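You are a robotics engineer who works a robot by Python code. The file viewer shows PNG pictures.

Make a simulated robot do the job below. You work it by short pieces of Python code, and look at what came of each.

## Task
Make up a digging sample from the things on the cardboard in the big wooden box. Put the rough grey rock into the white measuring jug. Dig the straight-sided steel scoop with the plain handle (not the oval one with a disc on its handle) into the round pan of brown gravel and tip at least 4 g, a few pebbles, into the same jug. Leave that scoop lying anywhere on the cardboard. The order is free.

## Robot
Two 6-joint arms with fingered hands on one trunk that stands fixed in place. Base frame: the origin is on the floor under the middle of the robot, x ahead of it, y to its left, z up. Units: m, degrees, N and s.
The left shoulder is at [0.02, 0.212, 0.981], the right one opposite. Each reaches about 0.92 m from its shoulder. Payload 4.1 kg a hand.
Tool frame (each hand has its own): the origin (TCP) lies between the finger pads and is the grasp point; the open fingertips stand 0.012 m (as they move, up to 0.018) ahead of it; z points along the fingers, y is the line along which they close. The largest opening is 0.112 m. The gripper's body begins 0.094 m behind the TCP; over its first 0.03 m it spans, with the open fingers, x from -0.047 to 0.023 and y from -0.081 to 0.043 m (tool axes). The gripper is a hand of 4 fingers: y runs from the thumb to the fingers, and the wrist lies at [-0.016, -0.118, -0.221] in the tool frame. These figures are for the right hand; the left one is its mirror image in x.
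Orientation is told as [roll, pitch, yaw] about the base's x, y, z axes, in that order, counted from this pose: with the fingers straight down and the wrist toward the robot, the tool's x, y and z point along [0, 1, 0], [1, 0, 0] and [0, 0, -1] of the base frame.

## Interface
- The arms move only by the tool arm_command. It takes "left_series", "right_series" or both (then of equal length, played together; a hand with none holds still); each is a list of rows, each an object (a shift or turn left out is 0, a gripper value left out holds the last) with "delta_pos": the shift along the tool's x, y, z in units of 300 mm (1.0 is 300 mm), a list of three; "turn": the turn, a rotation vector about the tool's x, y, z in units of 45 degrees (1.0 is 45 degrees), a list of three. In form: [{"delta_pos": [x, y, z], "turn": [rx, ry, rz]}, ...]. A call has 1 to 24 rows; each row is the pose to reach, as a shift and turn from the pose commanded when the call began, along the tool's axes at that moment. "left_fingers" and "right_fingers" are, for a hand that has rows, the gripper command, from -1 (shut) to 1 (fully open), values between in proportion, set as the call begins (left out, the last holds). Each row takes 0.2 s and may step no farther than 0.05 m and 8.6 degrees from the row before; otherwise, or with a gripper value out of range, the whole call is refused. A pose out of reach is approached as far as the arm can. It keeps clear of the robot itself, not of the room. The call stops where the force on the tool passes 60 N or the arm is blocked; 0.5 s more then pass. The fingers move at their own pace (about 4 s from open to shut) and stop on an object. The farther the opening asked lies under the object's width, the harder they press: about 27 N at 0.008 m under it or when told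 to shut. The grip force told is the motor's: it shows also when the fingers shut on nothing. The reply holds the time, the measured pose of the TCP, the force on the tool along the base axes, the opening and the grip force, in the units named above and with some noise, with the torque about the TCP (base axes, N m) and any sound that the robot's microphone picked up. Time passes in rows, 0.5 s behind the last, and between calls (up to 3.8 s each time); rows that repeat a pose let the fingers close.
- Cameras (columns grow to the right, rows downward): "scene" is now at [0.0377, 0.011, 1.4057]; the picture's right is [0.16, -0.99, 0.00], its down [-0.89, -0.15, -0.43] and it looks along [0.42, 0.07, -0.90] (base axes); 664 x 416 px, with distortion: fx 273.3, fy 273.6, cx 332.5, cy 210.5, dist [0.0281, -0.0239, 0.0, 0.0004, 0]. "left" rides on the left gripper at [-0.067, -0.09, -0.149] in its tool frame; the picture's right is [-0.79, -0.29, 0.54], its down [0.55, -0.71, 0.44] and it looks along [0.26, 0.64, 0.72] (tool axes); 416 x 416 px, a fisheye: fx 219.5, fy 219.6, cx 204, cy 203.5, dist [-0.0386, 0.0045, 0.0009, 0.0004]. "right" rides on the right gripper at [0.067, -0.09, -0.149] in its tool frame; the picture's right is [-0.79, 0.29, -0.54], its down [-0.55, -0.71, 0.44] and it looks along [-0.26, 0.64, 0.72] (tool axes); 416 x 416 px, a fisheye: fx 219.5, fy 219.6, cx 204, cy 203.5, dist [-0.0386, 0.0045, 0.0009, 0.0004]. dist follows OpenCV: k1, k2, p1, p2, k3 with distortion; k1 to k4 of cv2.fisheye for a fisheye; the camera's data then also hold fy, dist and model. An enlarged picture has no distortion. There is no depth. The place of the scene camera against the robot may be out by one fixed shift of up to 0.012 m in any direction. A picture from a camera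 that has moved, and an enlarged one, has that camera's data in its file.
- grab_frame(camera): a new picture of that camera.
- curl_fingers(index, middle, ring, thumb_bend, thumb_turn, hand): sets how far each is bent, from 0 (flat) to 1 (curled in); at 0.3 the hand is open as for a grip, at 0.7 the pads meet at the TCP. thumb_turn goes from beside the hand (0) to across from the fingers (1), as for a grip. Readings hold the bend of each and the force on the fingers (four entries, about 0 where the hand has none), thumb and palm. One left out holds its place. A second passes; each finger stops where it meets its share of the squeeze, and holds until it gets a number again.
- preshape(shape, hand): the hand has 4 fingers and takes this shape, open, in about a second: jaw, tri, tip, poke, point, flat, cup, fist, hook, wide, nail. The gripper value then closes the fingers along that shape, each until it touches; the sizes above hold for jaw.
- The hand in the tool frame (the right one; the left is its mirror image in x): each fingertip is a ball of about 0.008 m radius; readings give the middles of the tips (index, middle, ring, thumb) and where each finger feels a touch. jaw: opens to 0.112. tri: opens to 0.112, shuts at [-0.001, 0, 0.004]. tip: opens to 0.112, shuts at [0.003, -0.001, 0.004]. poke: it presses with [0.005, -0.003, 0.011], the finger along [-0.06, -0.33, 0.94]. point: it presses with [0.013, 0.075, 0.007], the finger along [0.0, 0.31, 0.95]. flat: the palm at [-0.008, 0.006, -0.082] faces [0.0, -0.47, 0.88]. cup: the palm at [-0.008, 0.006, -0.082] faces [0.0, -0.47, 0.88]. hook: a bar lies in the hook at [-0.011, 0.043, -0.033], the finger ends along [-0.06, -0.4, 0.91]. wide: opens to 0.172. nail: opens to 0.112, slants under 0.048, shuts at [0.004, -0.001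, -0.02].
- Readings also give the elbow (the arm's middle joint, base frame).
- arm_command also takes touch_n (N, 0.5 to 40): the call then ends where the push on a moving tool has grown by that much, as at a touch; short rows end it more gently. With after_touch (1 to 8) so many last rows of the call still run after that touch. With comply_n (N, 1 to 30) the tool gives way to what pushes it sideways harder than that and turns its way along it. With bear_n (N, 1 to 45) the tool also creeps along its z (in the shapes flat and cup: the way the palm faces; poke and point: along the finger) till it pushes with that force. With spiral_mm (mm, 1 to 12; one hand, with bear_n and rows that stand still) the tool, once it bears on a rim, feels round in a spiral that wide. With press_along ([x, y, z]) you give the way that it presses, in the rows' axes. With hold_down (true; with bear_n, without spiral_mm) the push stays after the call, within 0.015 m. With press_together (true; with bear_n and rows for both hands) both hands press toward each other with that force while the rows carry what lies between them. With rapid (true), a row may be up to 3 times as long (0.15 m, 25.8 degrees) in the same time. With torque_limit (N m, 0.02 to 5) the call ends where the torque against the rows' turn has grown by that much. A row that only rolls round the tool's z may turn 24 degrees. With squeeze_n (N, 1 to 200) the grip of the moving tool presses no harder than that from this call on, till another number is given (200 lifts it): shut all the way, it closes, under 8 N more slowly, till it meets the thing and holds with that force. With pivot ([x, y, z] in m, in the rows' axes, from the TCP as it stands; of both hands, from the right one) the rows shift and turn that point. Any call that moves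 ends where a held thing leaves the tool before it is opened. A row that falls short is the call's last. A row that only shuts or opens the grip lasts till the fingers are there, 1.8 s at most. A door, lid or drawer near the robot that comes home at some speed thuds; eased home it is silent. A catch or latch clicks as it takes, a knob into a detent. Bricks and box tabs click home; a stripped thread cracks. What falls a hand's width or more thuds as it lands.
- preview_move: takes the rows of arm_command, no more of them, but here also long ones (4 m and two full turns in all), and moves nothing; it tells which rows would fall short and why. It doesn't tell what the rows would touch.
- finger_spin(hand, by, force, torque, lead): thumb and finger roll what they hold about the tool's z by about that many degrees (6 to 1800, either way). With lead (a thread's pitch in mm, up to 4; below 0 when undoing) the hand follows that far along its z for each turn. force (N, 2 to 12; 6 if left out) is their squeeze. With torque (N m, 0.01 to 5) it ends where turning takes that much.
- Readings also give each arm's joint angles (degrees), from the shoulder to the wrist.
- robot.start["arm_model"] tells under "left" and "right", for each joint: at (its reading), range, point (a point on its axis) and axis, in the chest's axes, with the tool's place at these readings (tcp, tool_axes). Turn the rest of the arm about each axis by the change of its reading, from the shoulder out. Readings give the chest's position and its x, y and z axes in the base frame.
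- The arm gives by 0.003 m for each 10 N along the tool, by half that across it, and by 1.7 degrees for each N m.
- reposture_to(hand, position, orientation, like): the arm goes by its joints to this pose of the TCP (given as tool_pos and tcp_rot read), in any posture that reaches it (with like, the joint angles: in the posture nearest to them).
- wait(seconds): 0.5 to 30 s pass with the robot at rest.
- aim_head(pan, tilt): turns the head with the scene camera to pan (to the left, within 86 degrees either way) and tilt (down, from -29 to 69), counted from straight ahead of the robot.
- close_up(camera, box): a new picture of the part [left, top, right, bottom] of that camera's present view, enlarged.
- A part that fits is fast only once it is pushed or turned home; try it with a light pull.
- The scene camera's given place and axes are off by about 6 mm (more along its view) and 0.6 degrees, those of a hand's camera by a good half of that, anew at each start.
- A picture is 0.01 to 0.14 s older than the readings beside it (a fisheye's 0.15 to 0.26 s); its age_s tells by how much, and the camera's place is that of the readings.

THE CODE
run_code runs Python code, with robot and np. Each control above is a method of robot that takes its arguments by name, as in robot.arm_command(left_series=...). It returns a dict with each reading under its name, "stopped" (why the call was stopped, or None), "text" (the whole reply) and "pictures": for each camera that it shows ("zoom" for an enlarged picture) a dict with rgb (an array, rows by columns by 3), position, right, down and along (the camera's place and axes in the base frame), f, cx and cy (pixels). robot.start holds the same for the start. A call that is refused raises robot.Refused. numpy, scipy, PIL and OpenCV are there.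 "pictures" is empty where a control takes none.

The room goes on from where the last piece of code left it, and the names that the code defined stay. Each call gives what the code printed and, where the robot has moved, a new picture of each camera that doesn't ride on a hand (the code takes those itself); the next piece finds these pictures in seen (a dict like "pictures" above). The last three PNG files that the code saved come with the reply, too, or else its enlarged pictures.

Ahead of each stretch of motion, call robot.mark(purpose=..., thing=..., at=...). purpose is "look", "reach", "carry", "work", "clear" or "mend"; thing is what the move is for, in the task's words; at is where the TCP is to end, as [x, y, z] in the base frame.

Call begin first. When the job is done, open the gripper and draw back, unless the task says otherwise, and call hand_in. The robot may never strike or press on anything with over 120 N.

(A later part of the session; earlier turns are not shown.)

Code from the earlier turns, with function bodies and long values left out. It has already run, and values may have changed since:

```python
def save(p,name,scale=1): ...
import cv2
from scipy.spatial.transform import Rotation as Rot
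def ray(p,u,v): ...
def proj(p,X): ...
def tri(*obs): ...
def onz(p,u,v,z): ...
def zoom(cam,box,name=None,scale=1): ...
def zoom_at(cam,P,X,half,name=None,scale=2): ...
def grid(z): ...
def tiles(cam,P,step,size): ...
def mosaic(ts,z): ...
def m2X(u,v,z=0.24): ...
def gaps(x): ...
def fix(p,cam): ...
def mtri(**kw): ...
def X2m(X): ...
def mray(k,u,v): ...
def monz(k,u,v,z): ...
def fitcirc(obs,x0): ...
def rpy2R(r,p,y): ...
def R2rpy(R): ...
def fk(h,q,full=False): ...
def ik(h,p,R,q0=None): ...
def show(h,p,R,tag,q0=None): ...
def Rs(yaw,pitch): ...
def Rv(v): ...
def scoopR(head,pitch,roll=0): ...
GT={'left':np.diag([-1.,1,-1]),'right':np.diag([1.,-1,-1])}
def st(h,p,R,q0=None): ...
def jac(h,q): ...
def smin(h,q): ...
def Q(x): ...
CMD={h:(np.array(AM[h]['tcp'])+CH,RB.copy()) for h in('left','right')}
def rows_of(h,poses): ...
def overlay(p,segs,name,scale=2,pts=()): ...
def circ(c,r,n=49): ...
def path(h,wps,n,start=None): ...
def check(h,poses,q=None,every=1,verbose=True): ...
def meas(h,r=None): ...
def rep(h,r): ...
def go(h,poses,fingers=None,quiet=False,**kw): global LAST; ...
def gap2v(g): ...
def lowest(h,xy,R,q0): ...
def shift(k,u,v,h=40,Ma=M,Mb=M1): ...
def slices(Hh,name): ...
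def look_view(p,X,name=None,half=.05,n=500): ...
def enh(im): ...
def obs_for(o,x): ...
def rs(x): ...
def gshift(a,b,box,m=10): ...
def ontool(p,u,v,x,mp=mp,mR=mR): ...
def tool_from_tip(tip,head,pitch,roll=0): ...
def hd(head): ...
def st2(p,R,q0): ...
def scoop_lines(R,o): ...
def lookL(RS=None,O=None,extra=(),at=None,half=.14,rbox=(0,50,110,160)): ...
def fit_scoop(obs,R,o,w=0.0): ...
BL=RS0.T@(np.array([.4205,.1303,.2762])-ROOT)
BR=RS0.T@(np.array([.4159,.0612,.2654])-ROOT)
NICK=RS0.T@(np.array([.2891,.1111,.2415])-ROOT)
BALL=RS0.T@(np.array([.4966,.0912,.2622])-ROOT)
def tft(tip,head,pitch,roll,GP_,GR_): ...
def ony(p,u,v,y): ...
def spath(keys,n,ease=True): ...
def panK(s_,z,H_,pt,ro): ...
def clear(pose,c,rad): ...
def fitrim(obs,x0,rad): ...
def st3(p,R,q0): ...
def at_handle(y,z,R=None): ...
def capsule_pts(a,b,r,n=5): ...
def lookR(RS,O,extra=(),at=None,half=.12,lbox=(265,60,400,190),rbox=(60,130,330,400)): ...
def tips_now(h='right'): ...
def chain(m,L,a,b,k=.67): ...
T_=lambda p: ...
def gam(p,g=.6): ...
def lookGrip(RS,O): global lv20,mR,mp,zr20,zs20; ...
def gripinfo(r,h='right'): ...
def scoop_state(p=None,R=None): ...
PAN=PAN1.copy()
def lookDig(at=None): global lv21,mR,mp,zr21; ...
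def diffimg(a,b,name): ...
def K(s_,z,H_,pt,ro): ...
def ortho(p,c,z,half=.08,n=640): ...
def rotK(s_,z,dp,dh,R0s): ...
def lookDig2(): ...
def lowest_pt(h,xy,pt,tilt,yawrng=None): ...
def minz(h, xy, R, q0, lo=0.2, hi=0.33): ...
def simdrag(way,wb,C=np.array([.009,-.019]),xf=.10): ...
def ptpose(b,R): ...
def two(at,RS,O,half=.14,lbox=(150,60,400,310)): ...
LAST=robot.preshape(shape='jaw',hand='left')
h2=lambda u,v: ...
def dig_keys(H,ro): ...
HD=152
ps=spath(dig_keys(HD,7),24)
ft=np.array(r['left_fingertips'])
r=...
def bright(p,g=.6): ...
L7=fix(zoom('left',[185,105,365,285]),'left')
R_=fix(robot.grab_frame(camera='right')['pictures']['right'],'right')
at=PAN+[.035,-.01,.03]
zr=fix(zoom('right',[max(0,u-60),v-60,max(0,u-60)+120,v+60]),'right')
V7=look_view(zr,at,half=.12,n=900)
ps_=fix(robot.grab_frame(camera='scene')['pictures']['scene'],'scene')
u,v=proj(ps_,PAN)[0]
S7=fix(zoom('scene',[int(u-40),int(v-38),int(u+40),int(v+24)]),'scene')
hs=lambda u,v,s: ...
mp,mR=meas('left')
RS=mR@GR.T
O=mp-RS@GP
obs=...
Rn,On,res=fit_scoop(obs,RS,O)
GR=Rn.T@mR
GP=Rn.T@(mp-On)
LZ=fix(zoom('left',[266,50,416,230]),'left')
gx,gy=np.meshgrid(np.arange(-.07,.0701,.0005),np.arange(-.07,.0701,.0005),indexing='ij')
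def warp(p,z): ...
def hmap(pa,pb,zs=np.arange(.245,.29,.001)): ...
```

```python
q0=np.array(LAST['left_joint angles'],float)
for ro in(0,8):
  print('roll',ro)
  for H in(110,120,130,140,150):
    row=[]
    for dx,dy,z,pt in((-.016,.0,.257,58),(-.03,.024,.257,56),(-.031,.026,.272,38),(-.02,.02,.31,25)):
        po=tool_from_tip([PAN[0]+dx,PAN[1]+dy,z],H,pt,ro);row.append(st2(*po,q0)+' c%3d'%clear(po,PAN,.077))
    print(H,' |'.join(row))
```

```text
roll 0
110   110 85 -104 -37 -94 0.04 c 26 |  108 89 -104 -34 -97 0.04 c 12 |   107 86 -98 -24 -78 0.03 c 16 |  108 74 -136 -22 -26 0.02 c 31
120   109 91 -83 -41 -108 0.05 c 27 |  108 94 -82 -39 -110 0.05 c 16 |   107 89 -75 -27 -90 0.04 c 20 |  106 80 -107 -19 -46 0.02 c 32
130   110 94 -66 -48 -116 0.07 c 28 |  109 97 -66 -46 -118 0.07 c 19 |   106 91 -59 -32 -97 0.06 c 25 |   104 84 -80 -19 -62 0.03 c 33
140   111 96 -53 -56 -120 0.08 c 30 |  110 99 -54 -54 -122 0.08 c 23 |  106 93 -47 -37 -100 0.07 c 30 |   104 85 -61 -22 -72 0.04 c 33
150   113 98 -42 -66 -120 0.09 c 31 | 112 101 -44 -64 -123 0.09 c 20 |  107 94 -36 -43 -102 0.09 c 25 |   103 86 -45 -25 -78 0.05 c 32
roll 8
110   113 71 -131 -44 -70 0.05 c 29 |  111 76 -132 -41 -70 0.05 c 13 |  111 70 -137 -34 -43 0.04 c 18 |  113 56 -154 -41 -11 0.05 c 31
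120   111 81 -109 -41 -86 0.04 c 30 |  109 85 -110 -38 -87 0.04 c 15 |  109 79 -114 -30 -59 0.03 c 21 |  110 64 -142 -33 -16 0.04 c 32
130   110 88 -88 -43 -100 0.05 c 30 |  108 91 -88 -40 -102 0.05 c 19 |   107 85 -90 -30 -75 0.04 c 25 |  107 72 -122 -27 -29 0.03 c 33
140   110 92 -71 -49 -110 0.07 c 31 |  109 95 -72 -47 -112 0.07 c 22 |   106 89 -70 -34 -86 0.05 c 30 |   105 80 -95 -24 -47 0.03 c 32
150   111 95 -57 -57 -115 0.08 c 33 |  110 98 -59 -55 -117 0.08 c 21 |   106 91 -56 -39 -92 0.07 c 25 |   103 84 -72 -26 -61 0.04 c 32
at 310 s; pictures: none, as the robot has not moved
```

```python
def K(dx,dy,z,H,pt,ro): return [PAN[0]+dx,PAN[1]+dy,z,H,pt,ro]
def status(r):
    mp,mR=meas('left',r);RS=mR@GR.T;s=scoop_state(mp,mR)
    print('stop',r['stopped'],'| tip rel',np.round((s[:3]-[PAN[0],PAN[1],0])*1000,1),np.round(s[3:],1),'F',r['left_force'],r.get('left_mean force'),'M(scoop)',np.round(RS.T@r['left_wrist_torque'],2),'gap',r['left_finger_gap'],r.get('sound'))
    print('   forces',r['left_finger forces'],'touch',r.get('left_touch'))
def lookD(box=(250,90,390,230)):
    mp,mR=meas('left');RS=mR@GR.T;O=mp-RS@GP
    a=fix(zoom('left',[185,105,365,285]),'left');overlay(gam(a),scoop_lines(RS,O),'a.png',2)
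    b=fix(zoom('left',[295,105,375,185]),'left');overlay(gam(b),[],'b.png',2)
    c=fix(zoom('scene',[316,220,396,282]),'scene');overlay(gam(c,.7),[circ(PAN,.077)],'c.png',1.5)
    return a,b,c
ps=spath([K(-.006,-.014,.276,126,58,3),K(-.012,-.008,.265,122,58,2),K(-.017,0,.259,122,58,2)],16);check('left',ps,every=3)
robot.mark(purpose='work',thing='round pan of brown gravel',at=[float(a) for a in ps[-1][0]])
r=go('left',ps,quiet=True,touch_n=3);status(r);D=lookD()
```

```text
0 [ 0.418 -0.076  0.423] [  59.    0. -118.] [   3.  108.   98.  -51.  -61. -107.] e0.0 dq1 s0.088 step 0.002 0.8
3 [ 0.411 -0.083  0.424] [  60.    2. -123.] [   4.  107.   98.  -55.  -58. -109.] e0.0 dq2 s0.085 step 0.004 2.1
6 [ 0.4   -0.093  0.423] [  61.    4. -131.] [   4.  107.   97.  -62.  -53. -110.] e0.0 dq3 s0.077 step 0.005 2.7
9 [ 0.386 -0.102  0.419] [  62.    5. -138.] [   6.  107.   95.  -71.  -48. -109.] e0.0 dq3 s0.067 step 0.006 2.7
12 [ 0.37  -0.106  0.41 ] [  62.    7. -146.] [   8.  109.   92.  -81.  -44. -106.] e0.0 dq4 s0.057 step 0.008 2.5
15 [ 0.36  -0.095  0.397] [  62.    7. -147.] [  11.  110.   91.  -85.  -42. -106.] e0.0 dq1 s0.053 step 0.004 0.0
err mm [ 0.2 -0.5  2.5] deg 0.3
stop None | tip rel [-16.3  -0.3 261.5] [121.6  58.    1.4] F [0.2, -0.8, 1.6] None M(scoop) [0.02 0.03 0.01] gap 0.0103 None
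   forces [11.1, 7.2, 2.9, 0.0, 21.9, 0.0] touch [[-0.0078, 0.0071, 0.0015], [0.0112, 0.0056, 0.0017], [0.0293, 0.0048, 0.0003], [0.0007, -0.0101, 0.0017]]
at 315 s; pictures: scene, a.png, b.png, c.png
```

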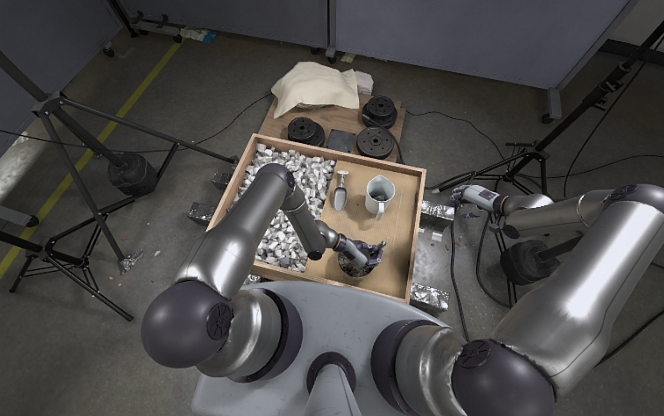

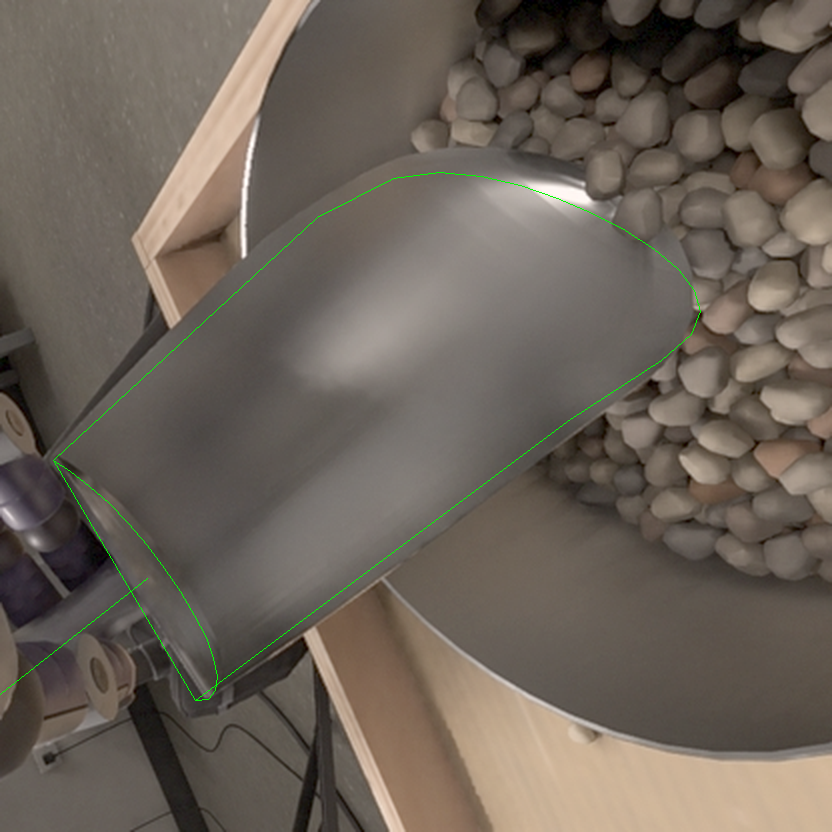

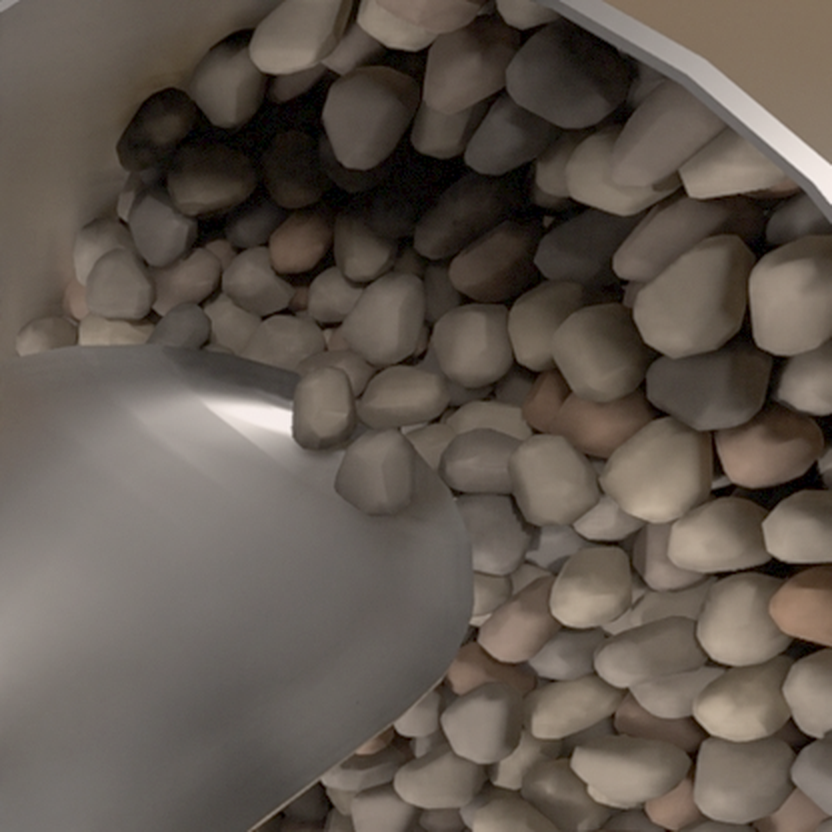

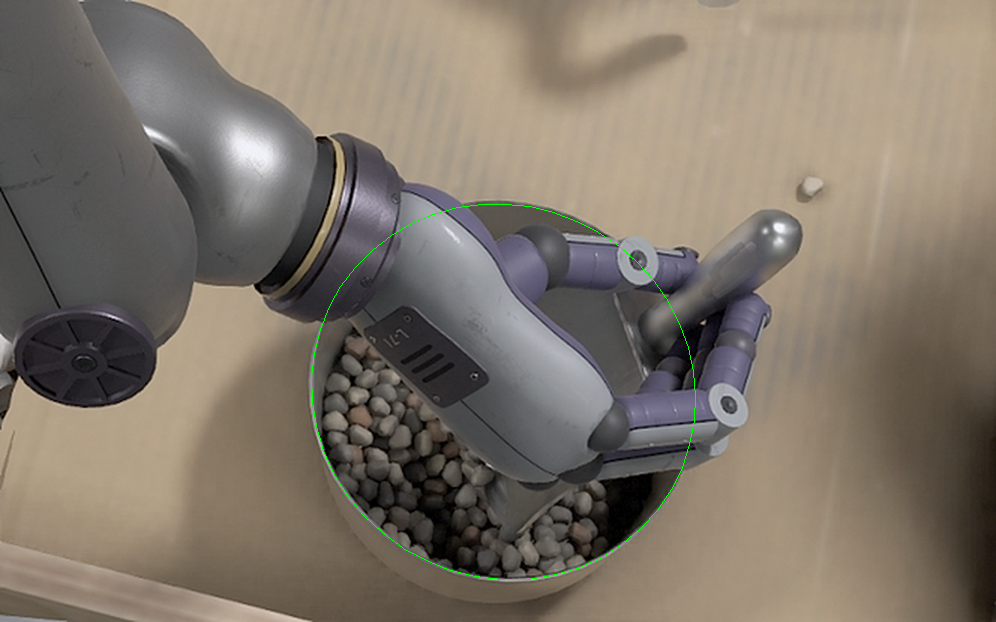

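```python
ps=spath([K(-.022,.008,.2555,122,58,2),K(-.028,.019,.2545,122,58,2)],8)
r=go('left',ps,quiet=True,touch_n=3);status(r);D=lookD()
```

```text
err mm [  7.  -13.1   3.2] deg 0.3
stop stopped in row 5 (left hand): the force on the tool changed by as much as was asked; the commanded pose now lies on the row's line, as far along as the tool got | tip rel [-20.5   6.1 257.7] [121.6  58.    1.4] F [0.5, -1.2, 1.4] None M(scoop) [ 0.06 -0.01  0.04] gap 0.0102 None
   forces [11.7, 7.4, 3.3, 0.1, 22.6, 0.1] touch [[-0.0084, 0.0072, 0.0031], [0.0109, 0.0059, 0.0022], [0.0294, 0.0048, -0.0001], [0.001, -0.0097, 0.0018]]
at 321 s; pictures: scene, a.png, b.png, c.png
```

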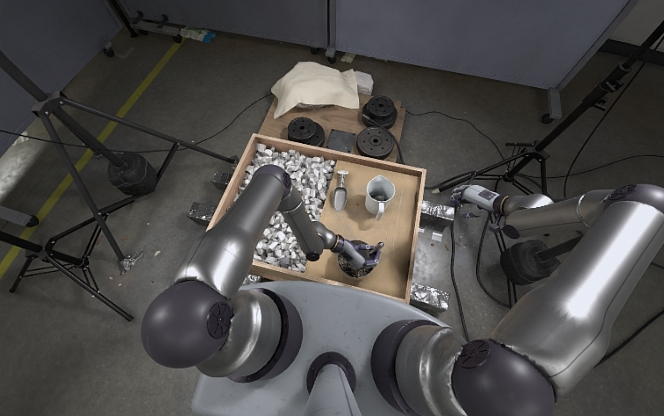

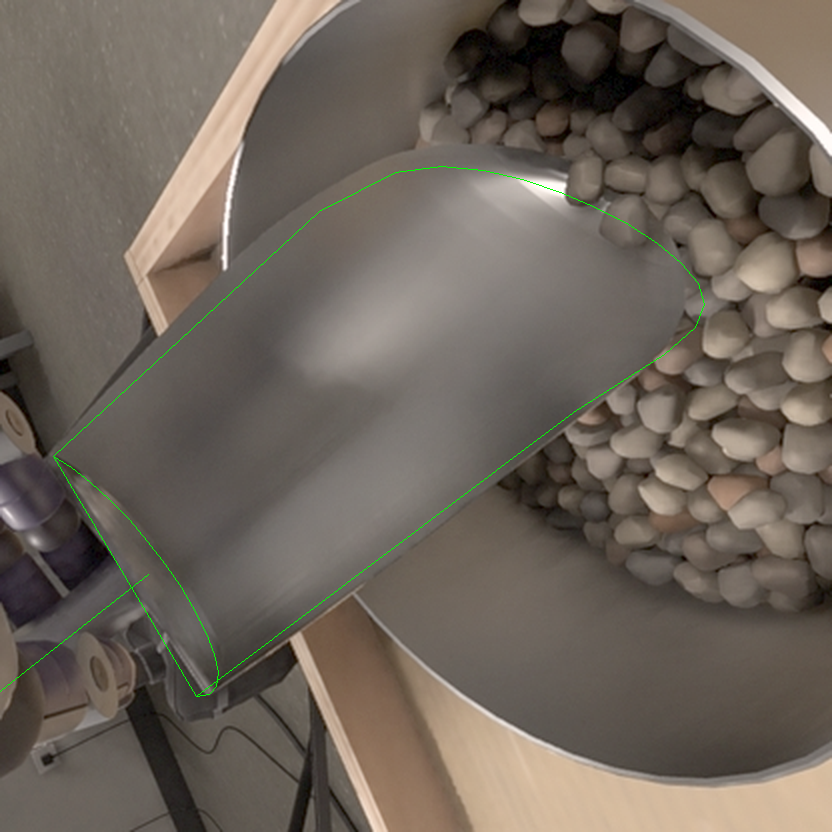

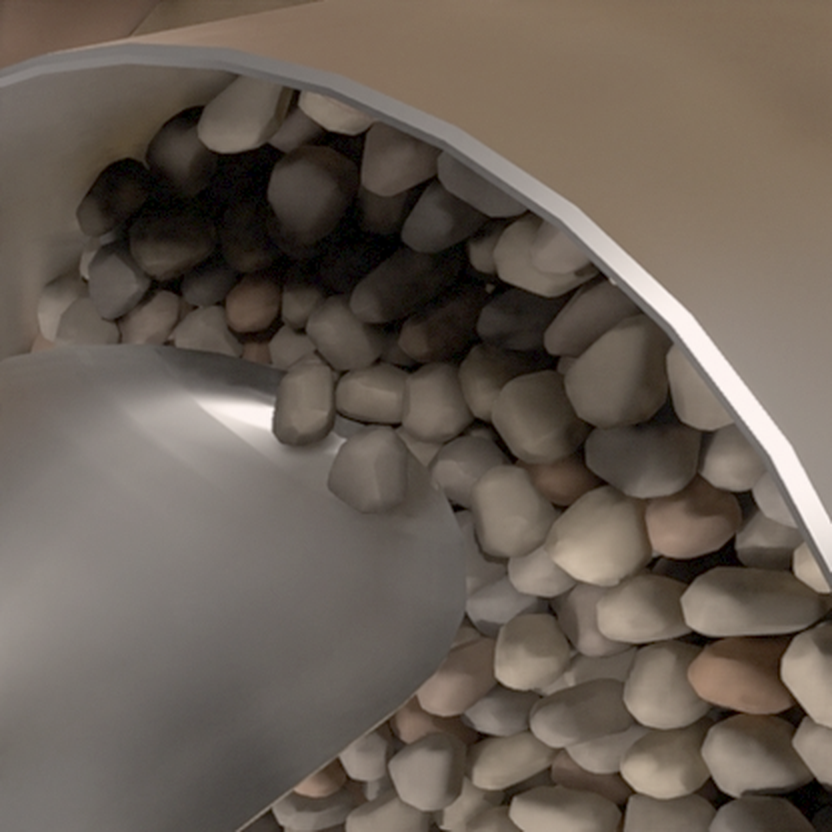

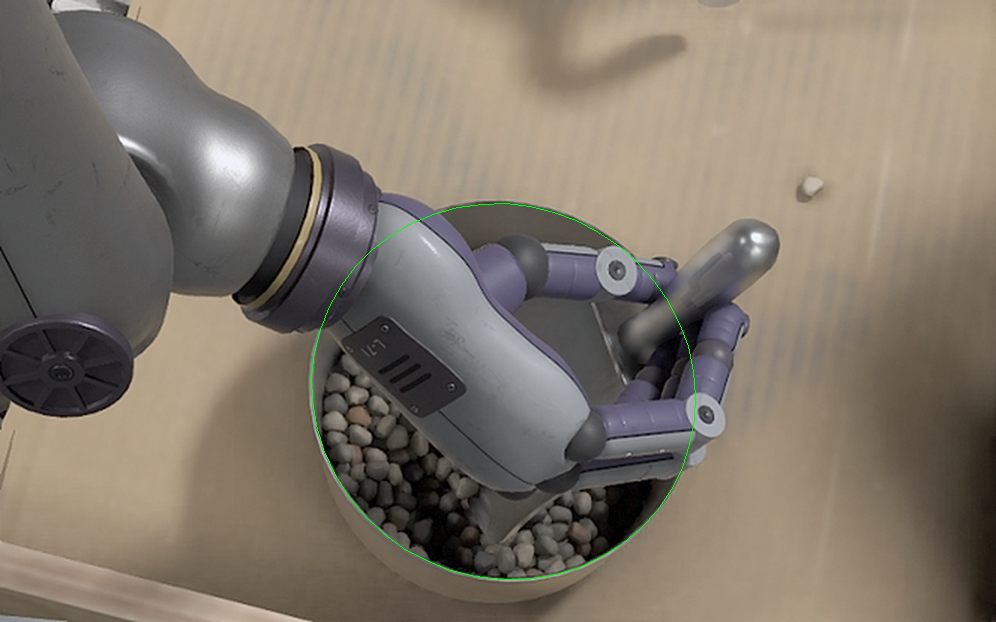

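```python
ps=spath([K(-.0295,.0215,.2565,121.6,58,1.4)],7)
r=go('left',ps,quiet=True,touch_n=4);status(r);D=lookD()
```

```text
err mm [ 2.5 -6.7 -0.6] deg 0.2
stop stopped in row 6 (left hand): the force on the tool changed by as much as was asked; the commanded pose now lies on the row's line, as far along as the tool got | tip rel [-26.7  14.6 255.8] [121.5  58.1   1.2] F [0.9, -2.1, 3.8] None M(scoop) [0.01 0.06 0.05] gap 0.0099 None
   forces [12.0, 7.2, 3.7, 0.1, 22.4, 0.1] touch [[-0.0083, 0.0083, 0.0017], [0.0103, 0.0058, 0.002], [0.0289, 0.005, -0.0007], [0.0011, -0.0095, 0.0018]]
at 327 s; pictures: scene, a.png, b.png, c.png
```

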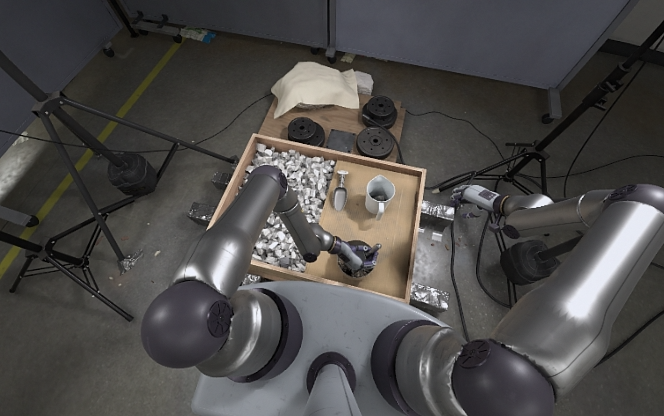

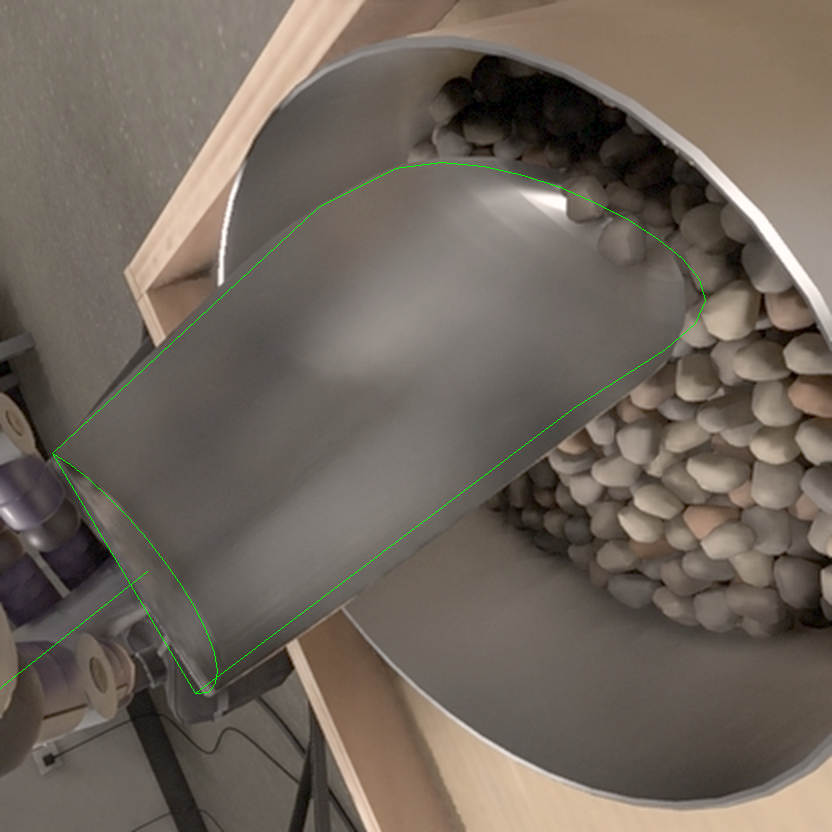

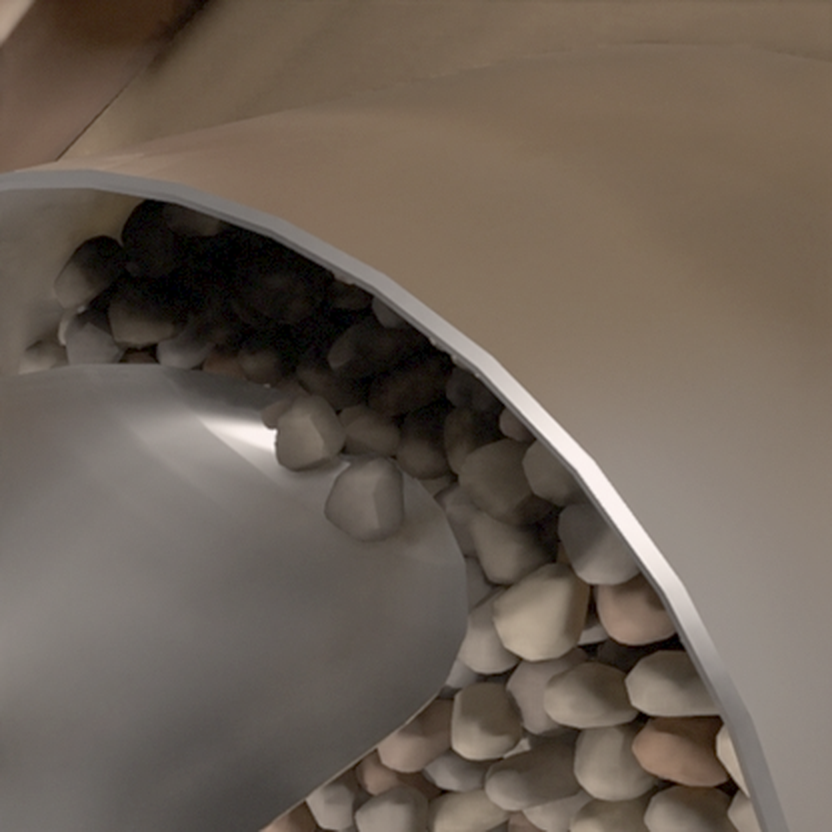

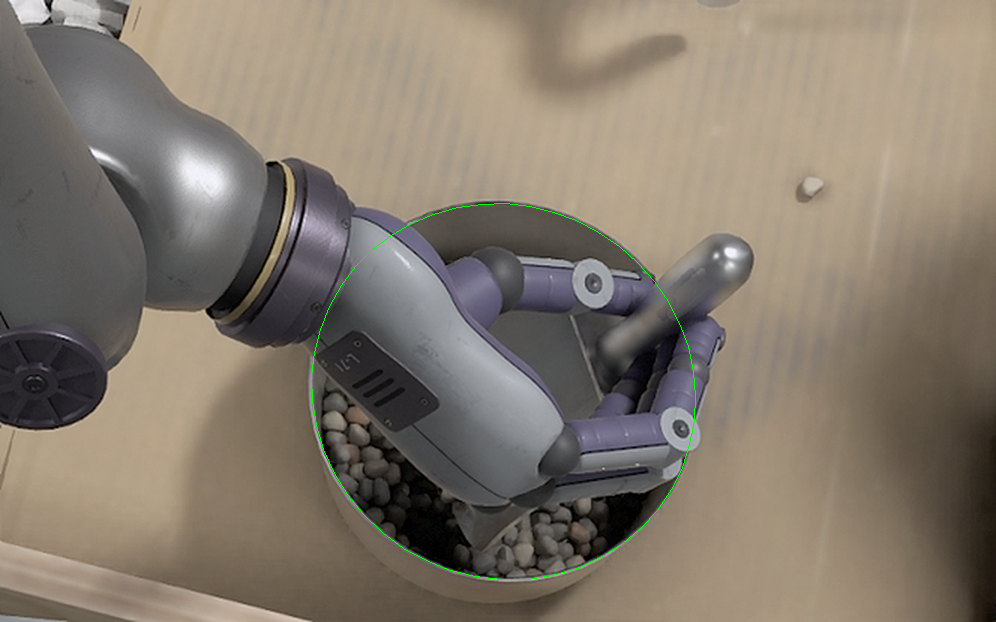

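```python
ps=spath([K(-.0315,.0255,.2585,121.5,55,1.2)],6)
r=go('left',ps,quiet=True,touch_n=3.5);status(r);D=lookD()
```

```text
err mm [ 1.1 -0.8  0.6] deg 0.1
stop None | tip rel [-30.6  24.7 259.1] [121.6  55.    1.4] F [2.3, -2.4, 4.1] None M(scoop) [0.02 0.11 0.01] gap 0.0098 None
   forces [13.0, 6.6, 4.1, 0.0, 22.4, 0.0] touch [[-0.0082, 0.0079, 0.002], [0.0112, 0.0055, 0.0014], [0.0293, 0.0058, 0.0005], [0.0011, -0.01, 0.0014]]
at 334 s; pictures: scene, a.png, b.png, c.png
```

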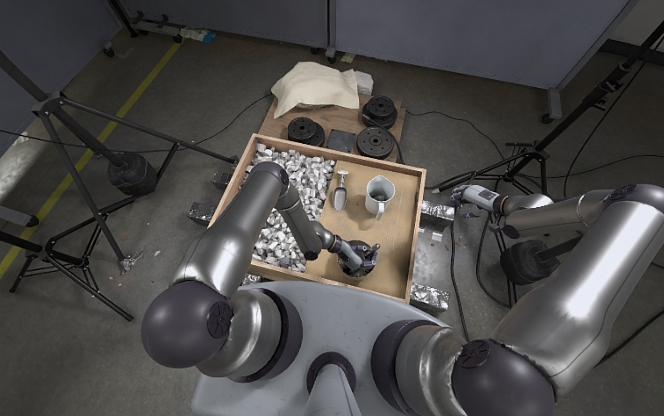

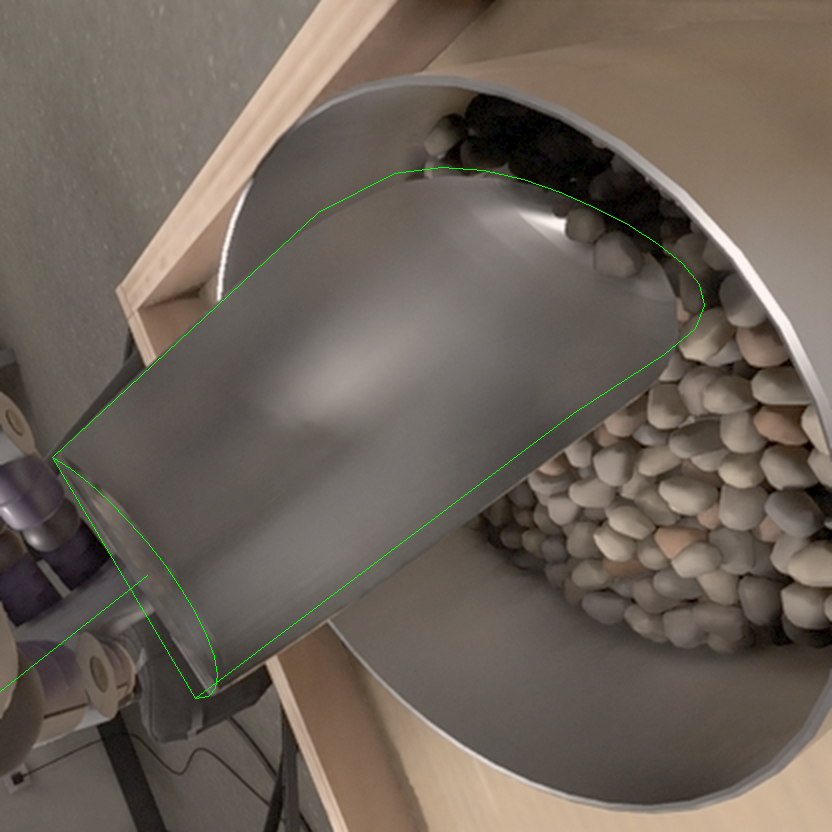

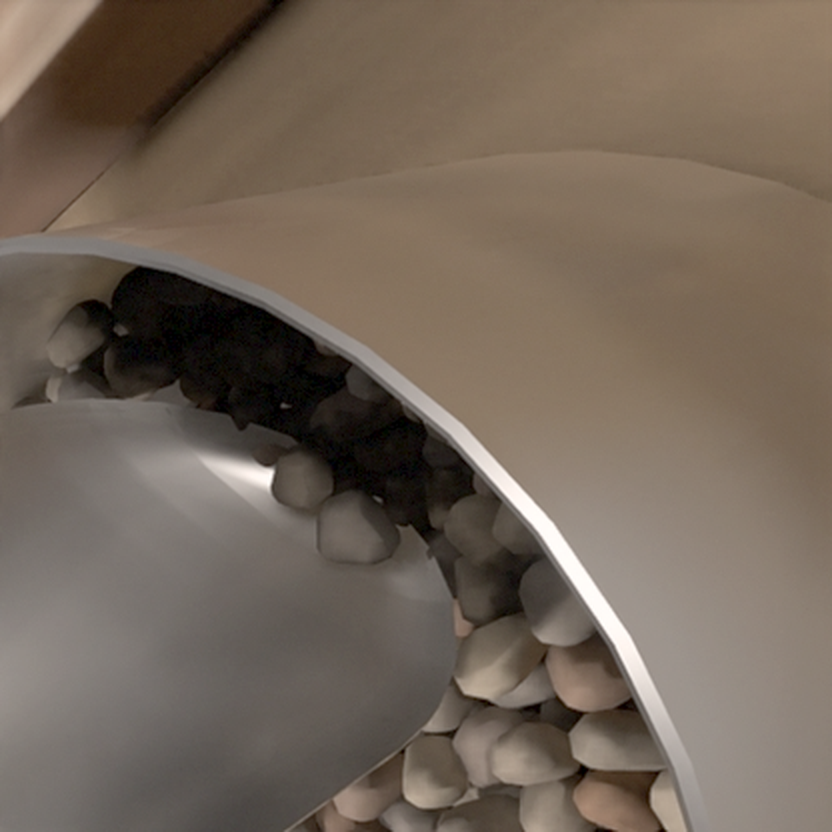

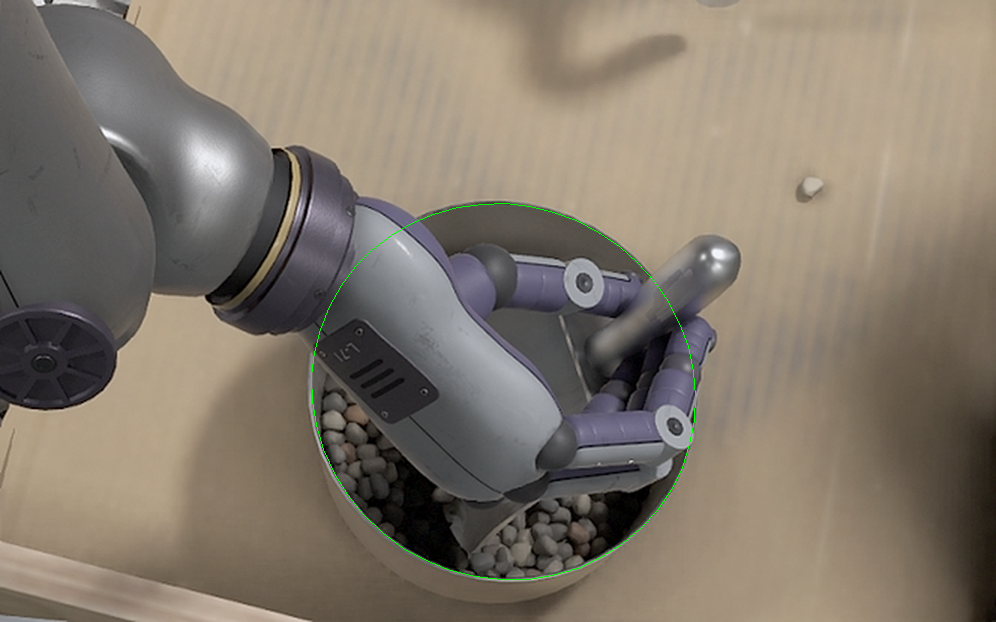

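```python
def avgzoom(cam,box,n=3):
    ps_=[zoom(cam,box) for _ in range(n)];p=dict(ps_[-1]);p['rgb']=np.mean([q['rgb'].astype(float) for q in ps_],0)
    for k in('position','right','down','along'): p[k]=np.mean([q[k] for q in ps_],0)
    return fix(p,cam)
L8=avgzoom('left',[185,105,365,285]);overlay(gam(L8,.5),[],'a.png',2.5)
b=avgzoom('left',[300,120,360,180]);overlay(gam(b,.35),[],'b.png',2)
def sideV(at,half=.12,n=900):
    R_=fix(robot.grab_frame(camera='right')['pictures']['right'],'right');u,v=proj(R_,at)[0]
    zr=fix(zoom('right',[max(0,u-60),v-60,max(0,u-60)+120,v+60]),'right');return look_view(zr,at,half=half,n=n)
V8=sideV(PAN+[.01,-.02,.04]);mp,mR=meas('left');RS=mR@GR.T;O=mp-RS@GP;overlay(gam(V8,.7),scoop_lines(RS,O),'c.png',1)
```

```text
at 338 s; pictures: a.png, b.png, c.png
```

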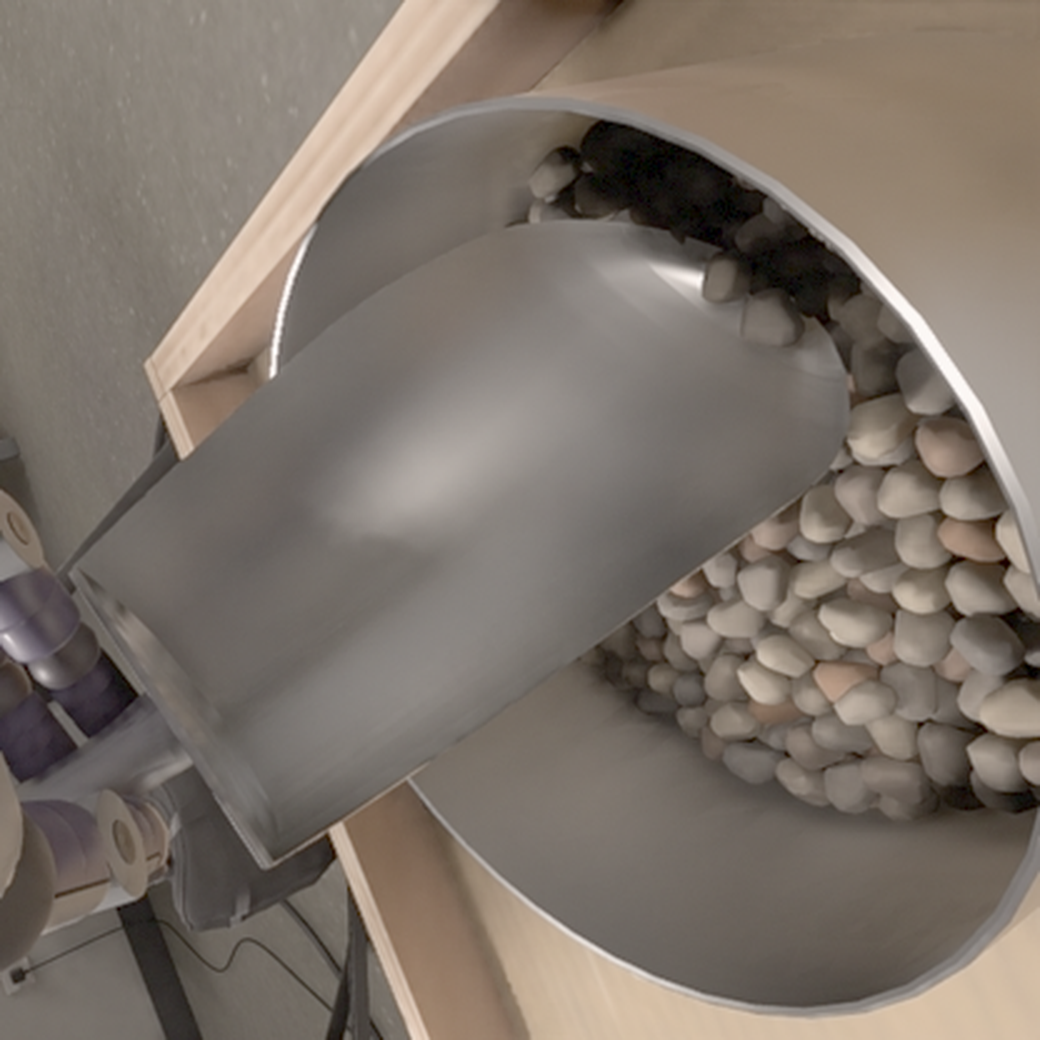

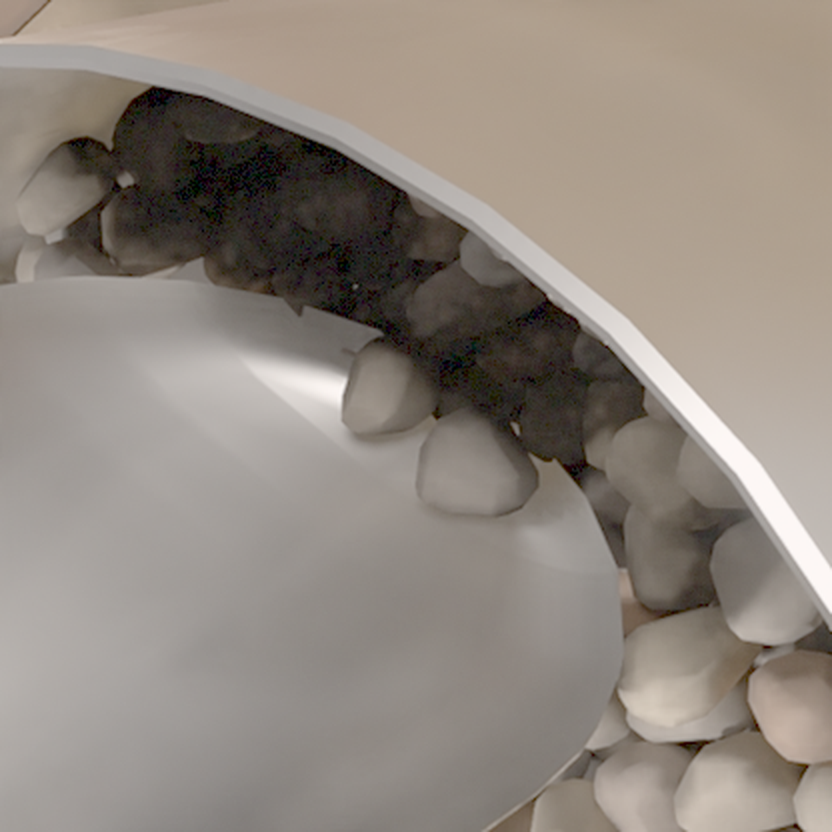

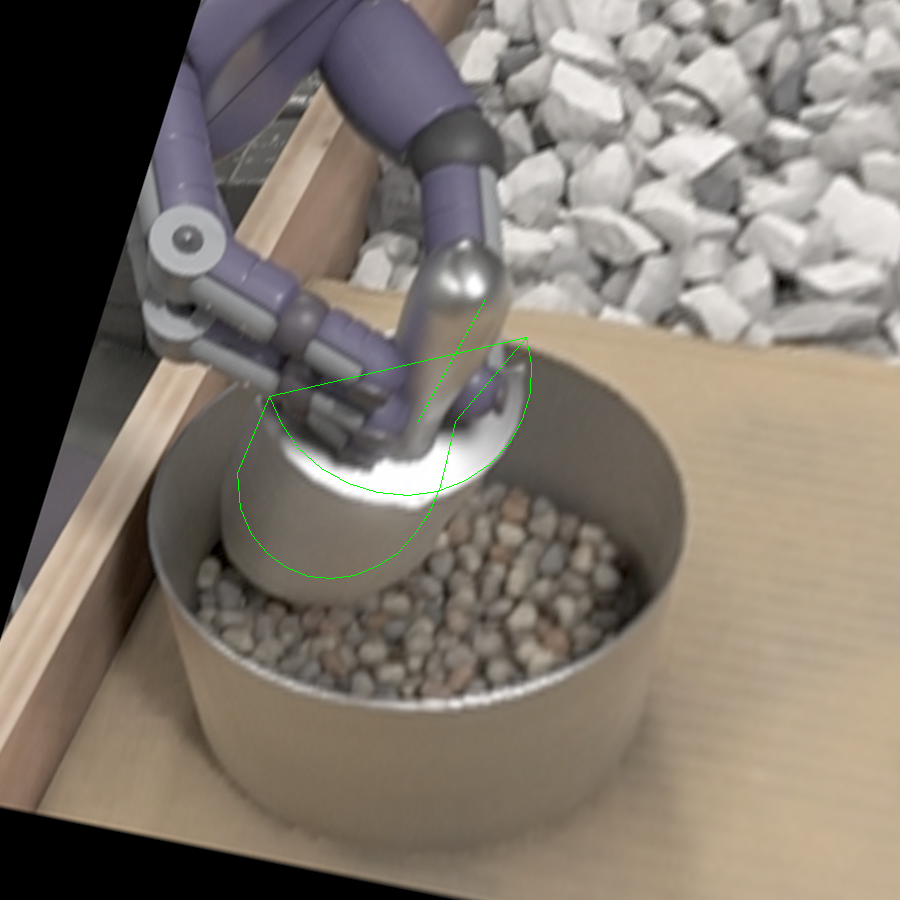

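```python
def refit(obs,w=0):
    global GR,GP
    mp,mR=meas('left');RS=mR@GR.T;O=mp-RS@GP
    Rn,On,res=fit_scoop(obs,RS,O,w);GR=Rn.T@mR;GP=Rn.T@(mp-On);s=scoop_state(mp,mR)
    print('res',res,'GP',GP,'rel',np.round(Rot.from_matrix(GR@GT['left'].T).as_euler('ZYX',degrees=True),1),'tip rel',np.round((s[:3]-[PAN[0],PAN[1],0])*1000,1),np.round(s[3:],1));return Rn,On
Rn,On=refit([(L8,BR,hs(75,572,2.5)),(L8,BL,hs(268,865,2.5)),(L8,NICK,hs(770,289,2.5)),(V8,BALL,(464,290)),(V8,BR,(259,402))])
overlay(gam(L8,.5),scoop_lines(Rn,On),'a.png',2);overlay(gam(V8,.7),scoop_lines(Rn,On),'c.png',1)
```

```text
res [2.3 1.4 0.9 1.5 1.4] GP [-0.0247  0.0012  0.0015] rel [-5.8  0.3 -9.8] tip rel [-29.7  16.  253.3] [121.9  58.3   5.3]
at 338 s; pictures: a.png, c.png
```

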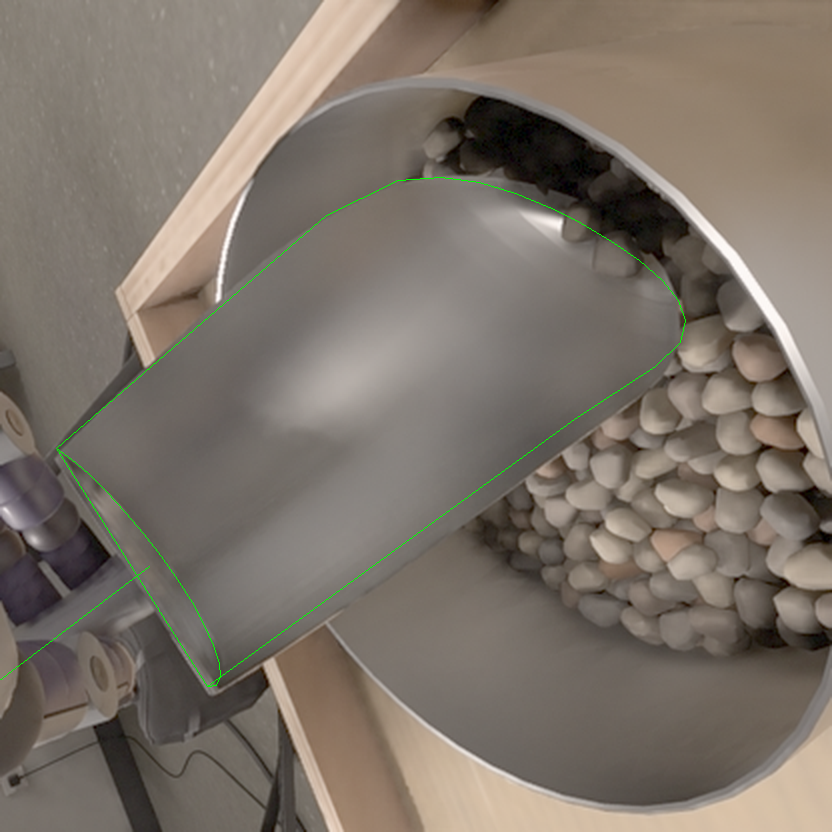

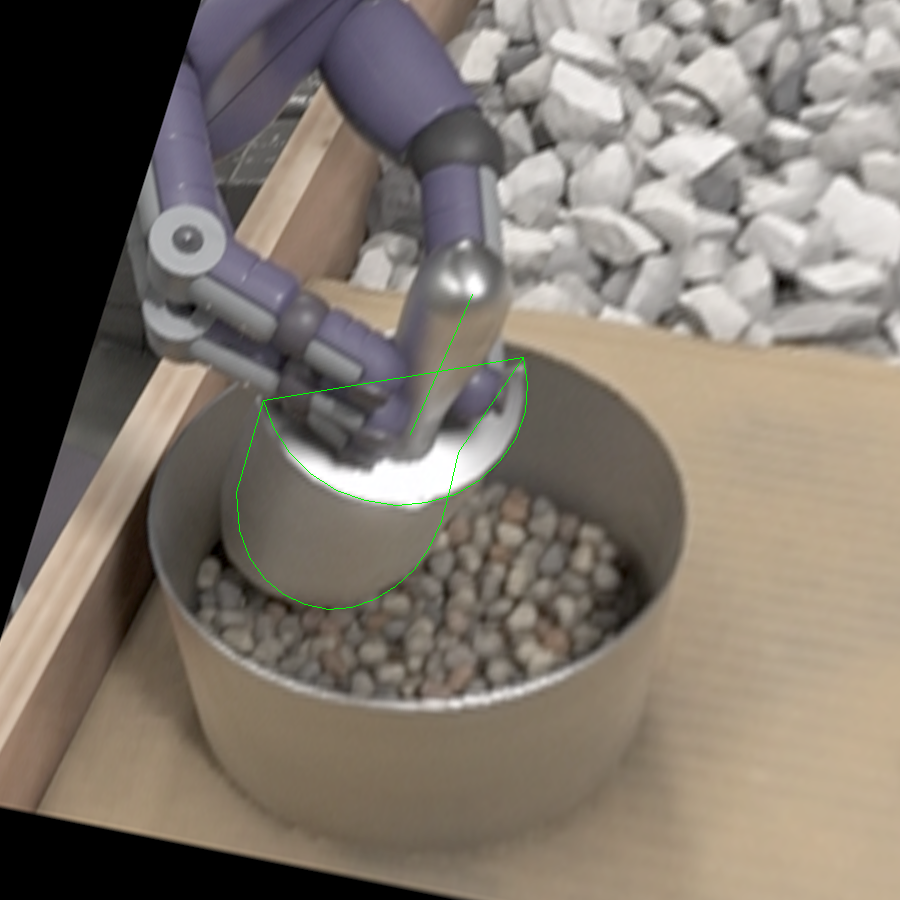

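```python
print(scoop_state()-[PAN[0],PAN[1],0,0,0,0])
ps=spath([K(-.031,.019,.2585,122,57.5,4),K(-.033,.026,.2635,123,52,3),K(-.034,.029,.274,128,40,1),K(-.032,.027,.288,138,27,0)],16);check('left',ps,every=3);print([clear(p,PAN,.077) for p in ps])
r=go('left',ps,quiet=True,touch_n=4);status(r);D=lookD()
```

```text
[ -0.0306   0.0168   0.2527 121.8147  58.3605   5.133 ]
0 [ 0.349 -0.076  0.397] [  59.    8. -146.] [  11.  107.   96.  -79.  -39. -112.] e0.0 dq4 s0.054 step 0.003 1.0
3 [ 0.354 -0.079  0.396] [  54.    9. -145.] [   6.  106.   98.  -69.  -38. -111.] e0.0 dq3 s0.058 step 0.004 2.6
6 [ 0.367 -0.088  0.39 ] [  46.   10. -143.] [  -3.  105.   97.  -58.  -35. -107.] e0.0 dq4 s0.061 step 0.006 3.2
9 [ 0.383 -0.095  0.382] [  37.   11. -139.] [ -9. 105.  93. -51. -30. -98.] e0.0 dq3 s0.058 step 0.006 3.1
12 [ 0.399 -0.097  0.376] [  31.   11. -135.] [-13. 106.  88. -49. -24. -88.] e0.0 dq3 s0.050 step 0.005 2.4
15 [ 0.408 -0.097  0.372] [  28.   11. -133.] [-14. 106.  86. -50. -20. -82.] e0.0 dq1 s0.044 step 0.002 0.9
[15.7, 15.5, 15.1, 15.1, 15.8, 16.8, 18.0, 19.5, 21.2, 23.0, 24.9, 26.8, 27.4, 25.5, 24.2, 23.4]
err mm [-0.1 -0.6  0.9] deg 0.3
stop None | tip rel [-31.6  26.8 288.7] [137.7  27.1   0.1] F [-0.5, 0.1, -1.6] None M(scoop) [-0.01  0.03 -0.01] gap 0.0098 None
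   forces [12.6, 6.2, 3.2, 0.1, 22.0, 0.0] touch [[-0.0083, 0.0079, 0.0027], [0.0099, 0.0064, 0.0018], [0.0296, 0.0046, 0.0], [0.0009, -0.0083, 0.0022]]
at 347 s; pictures: scene, a.png, b.png, c.png
```

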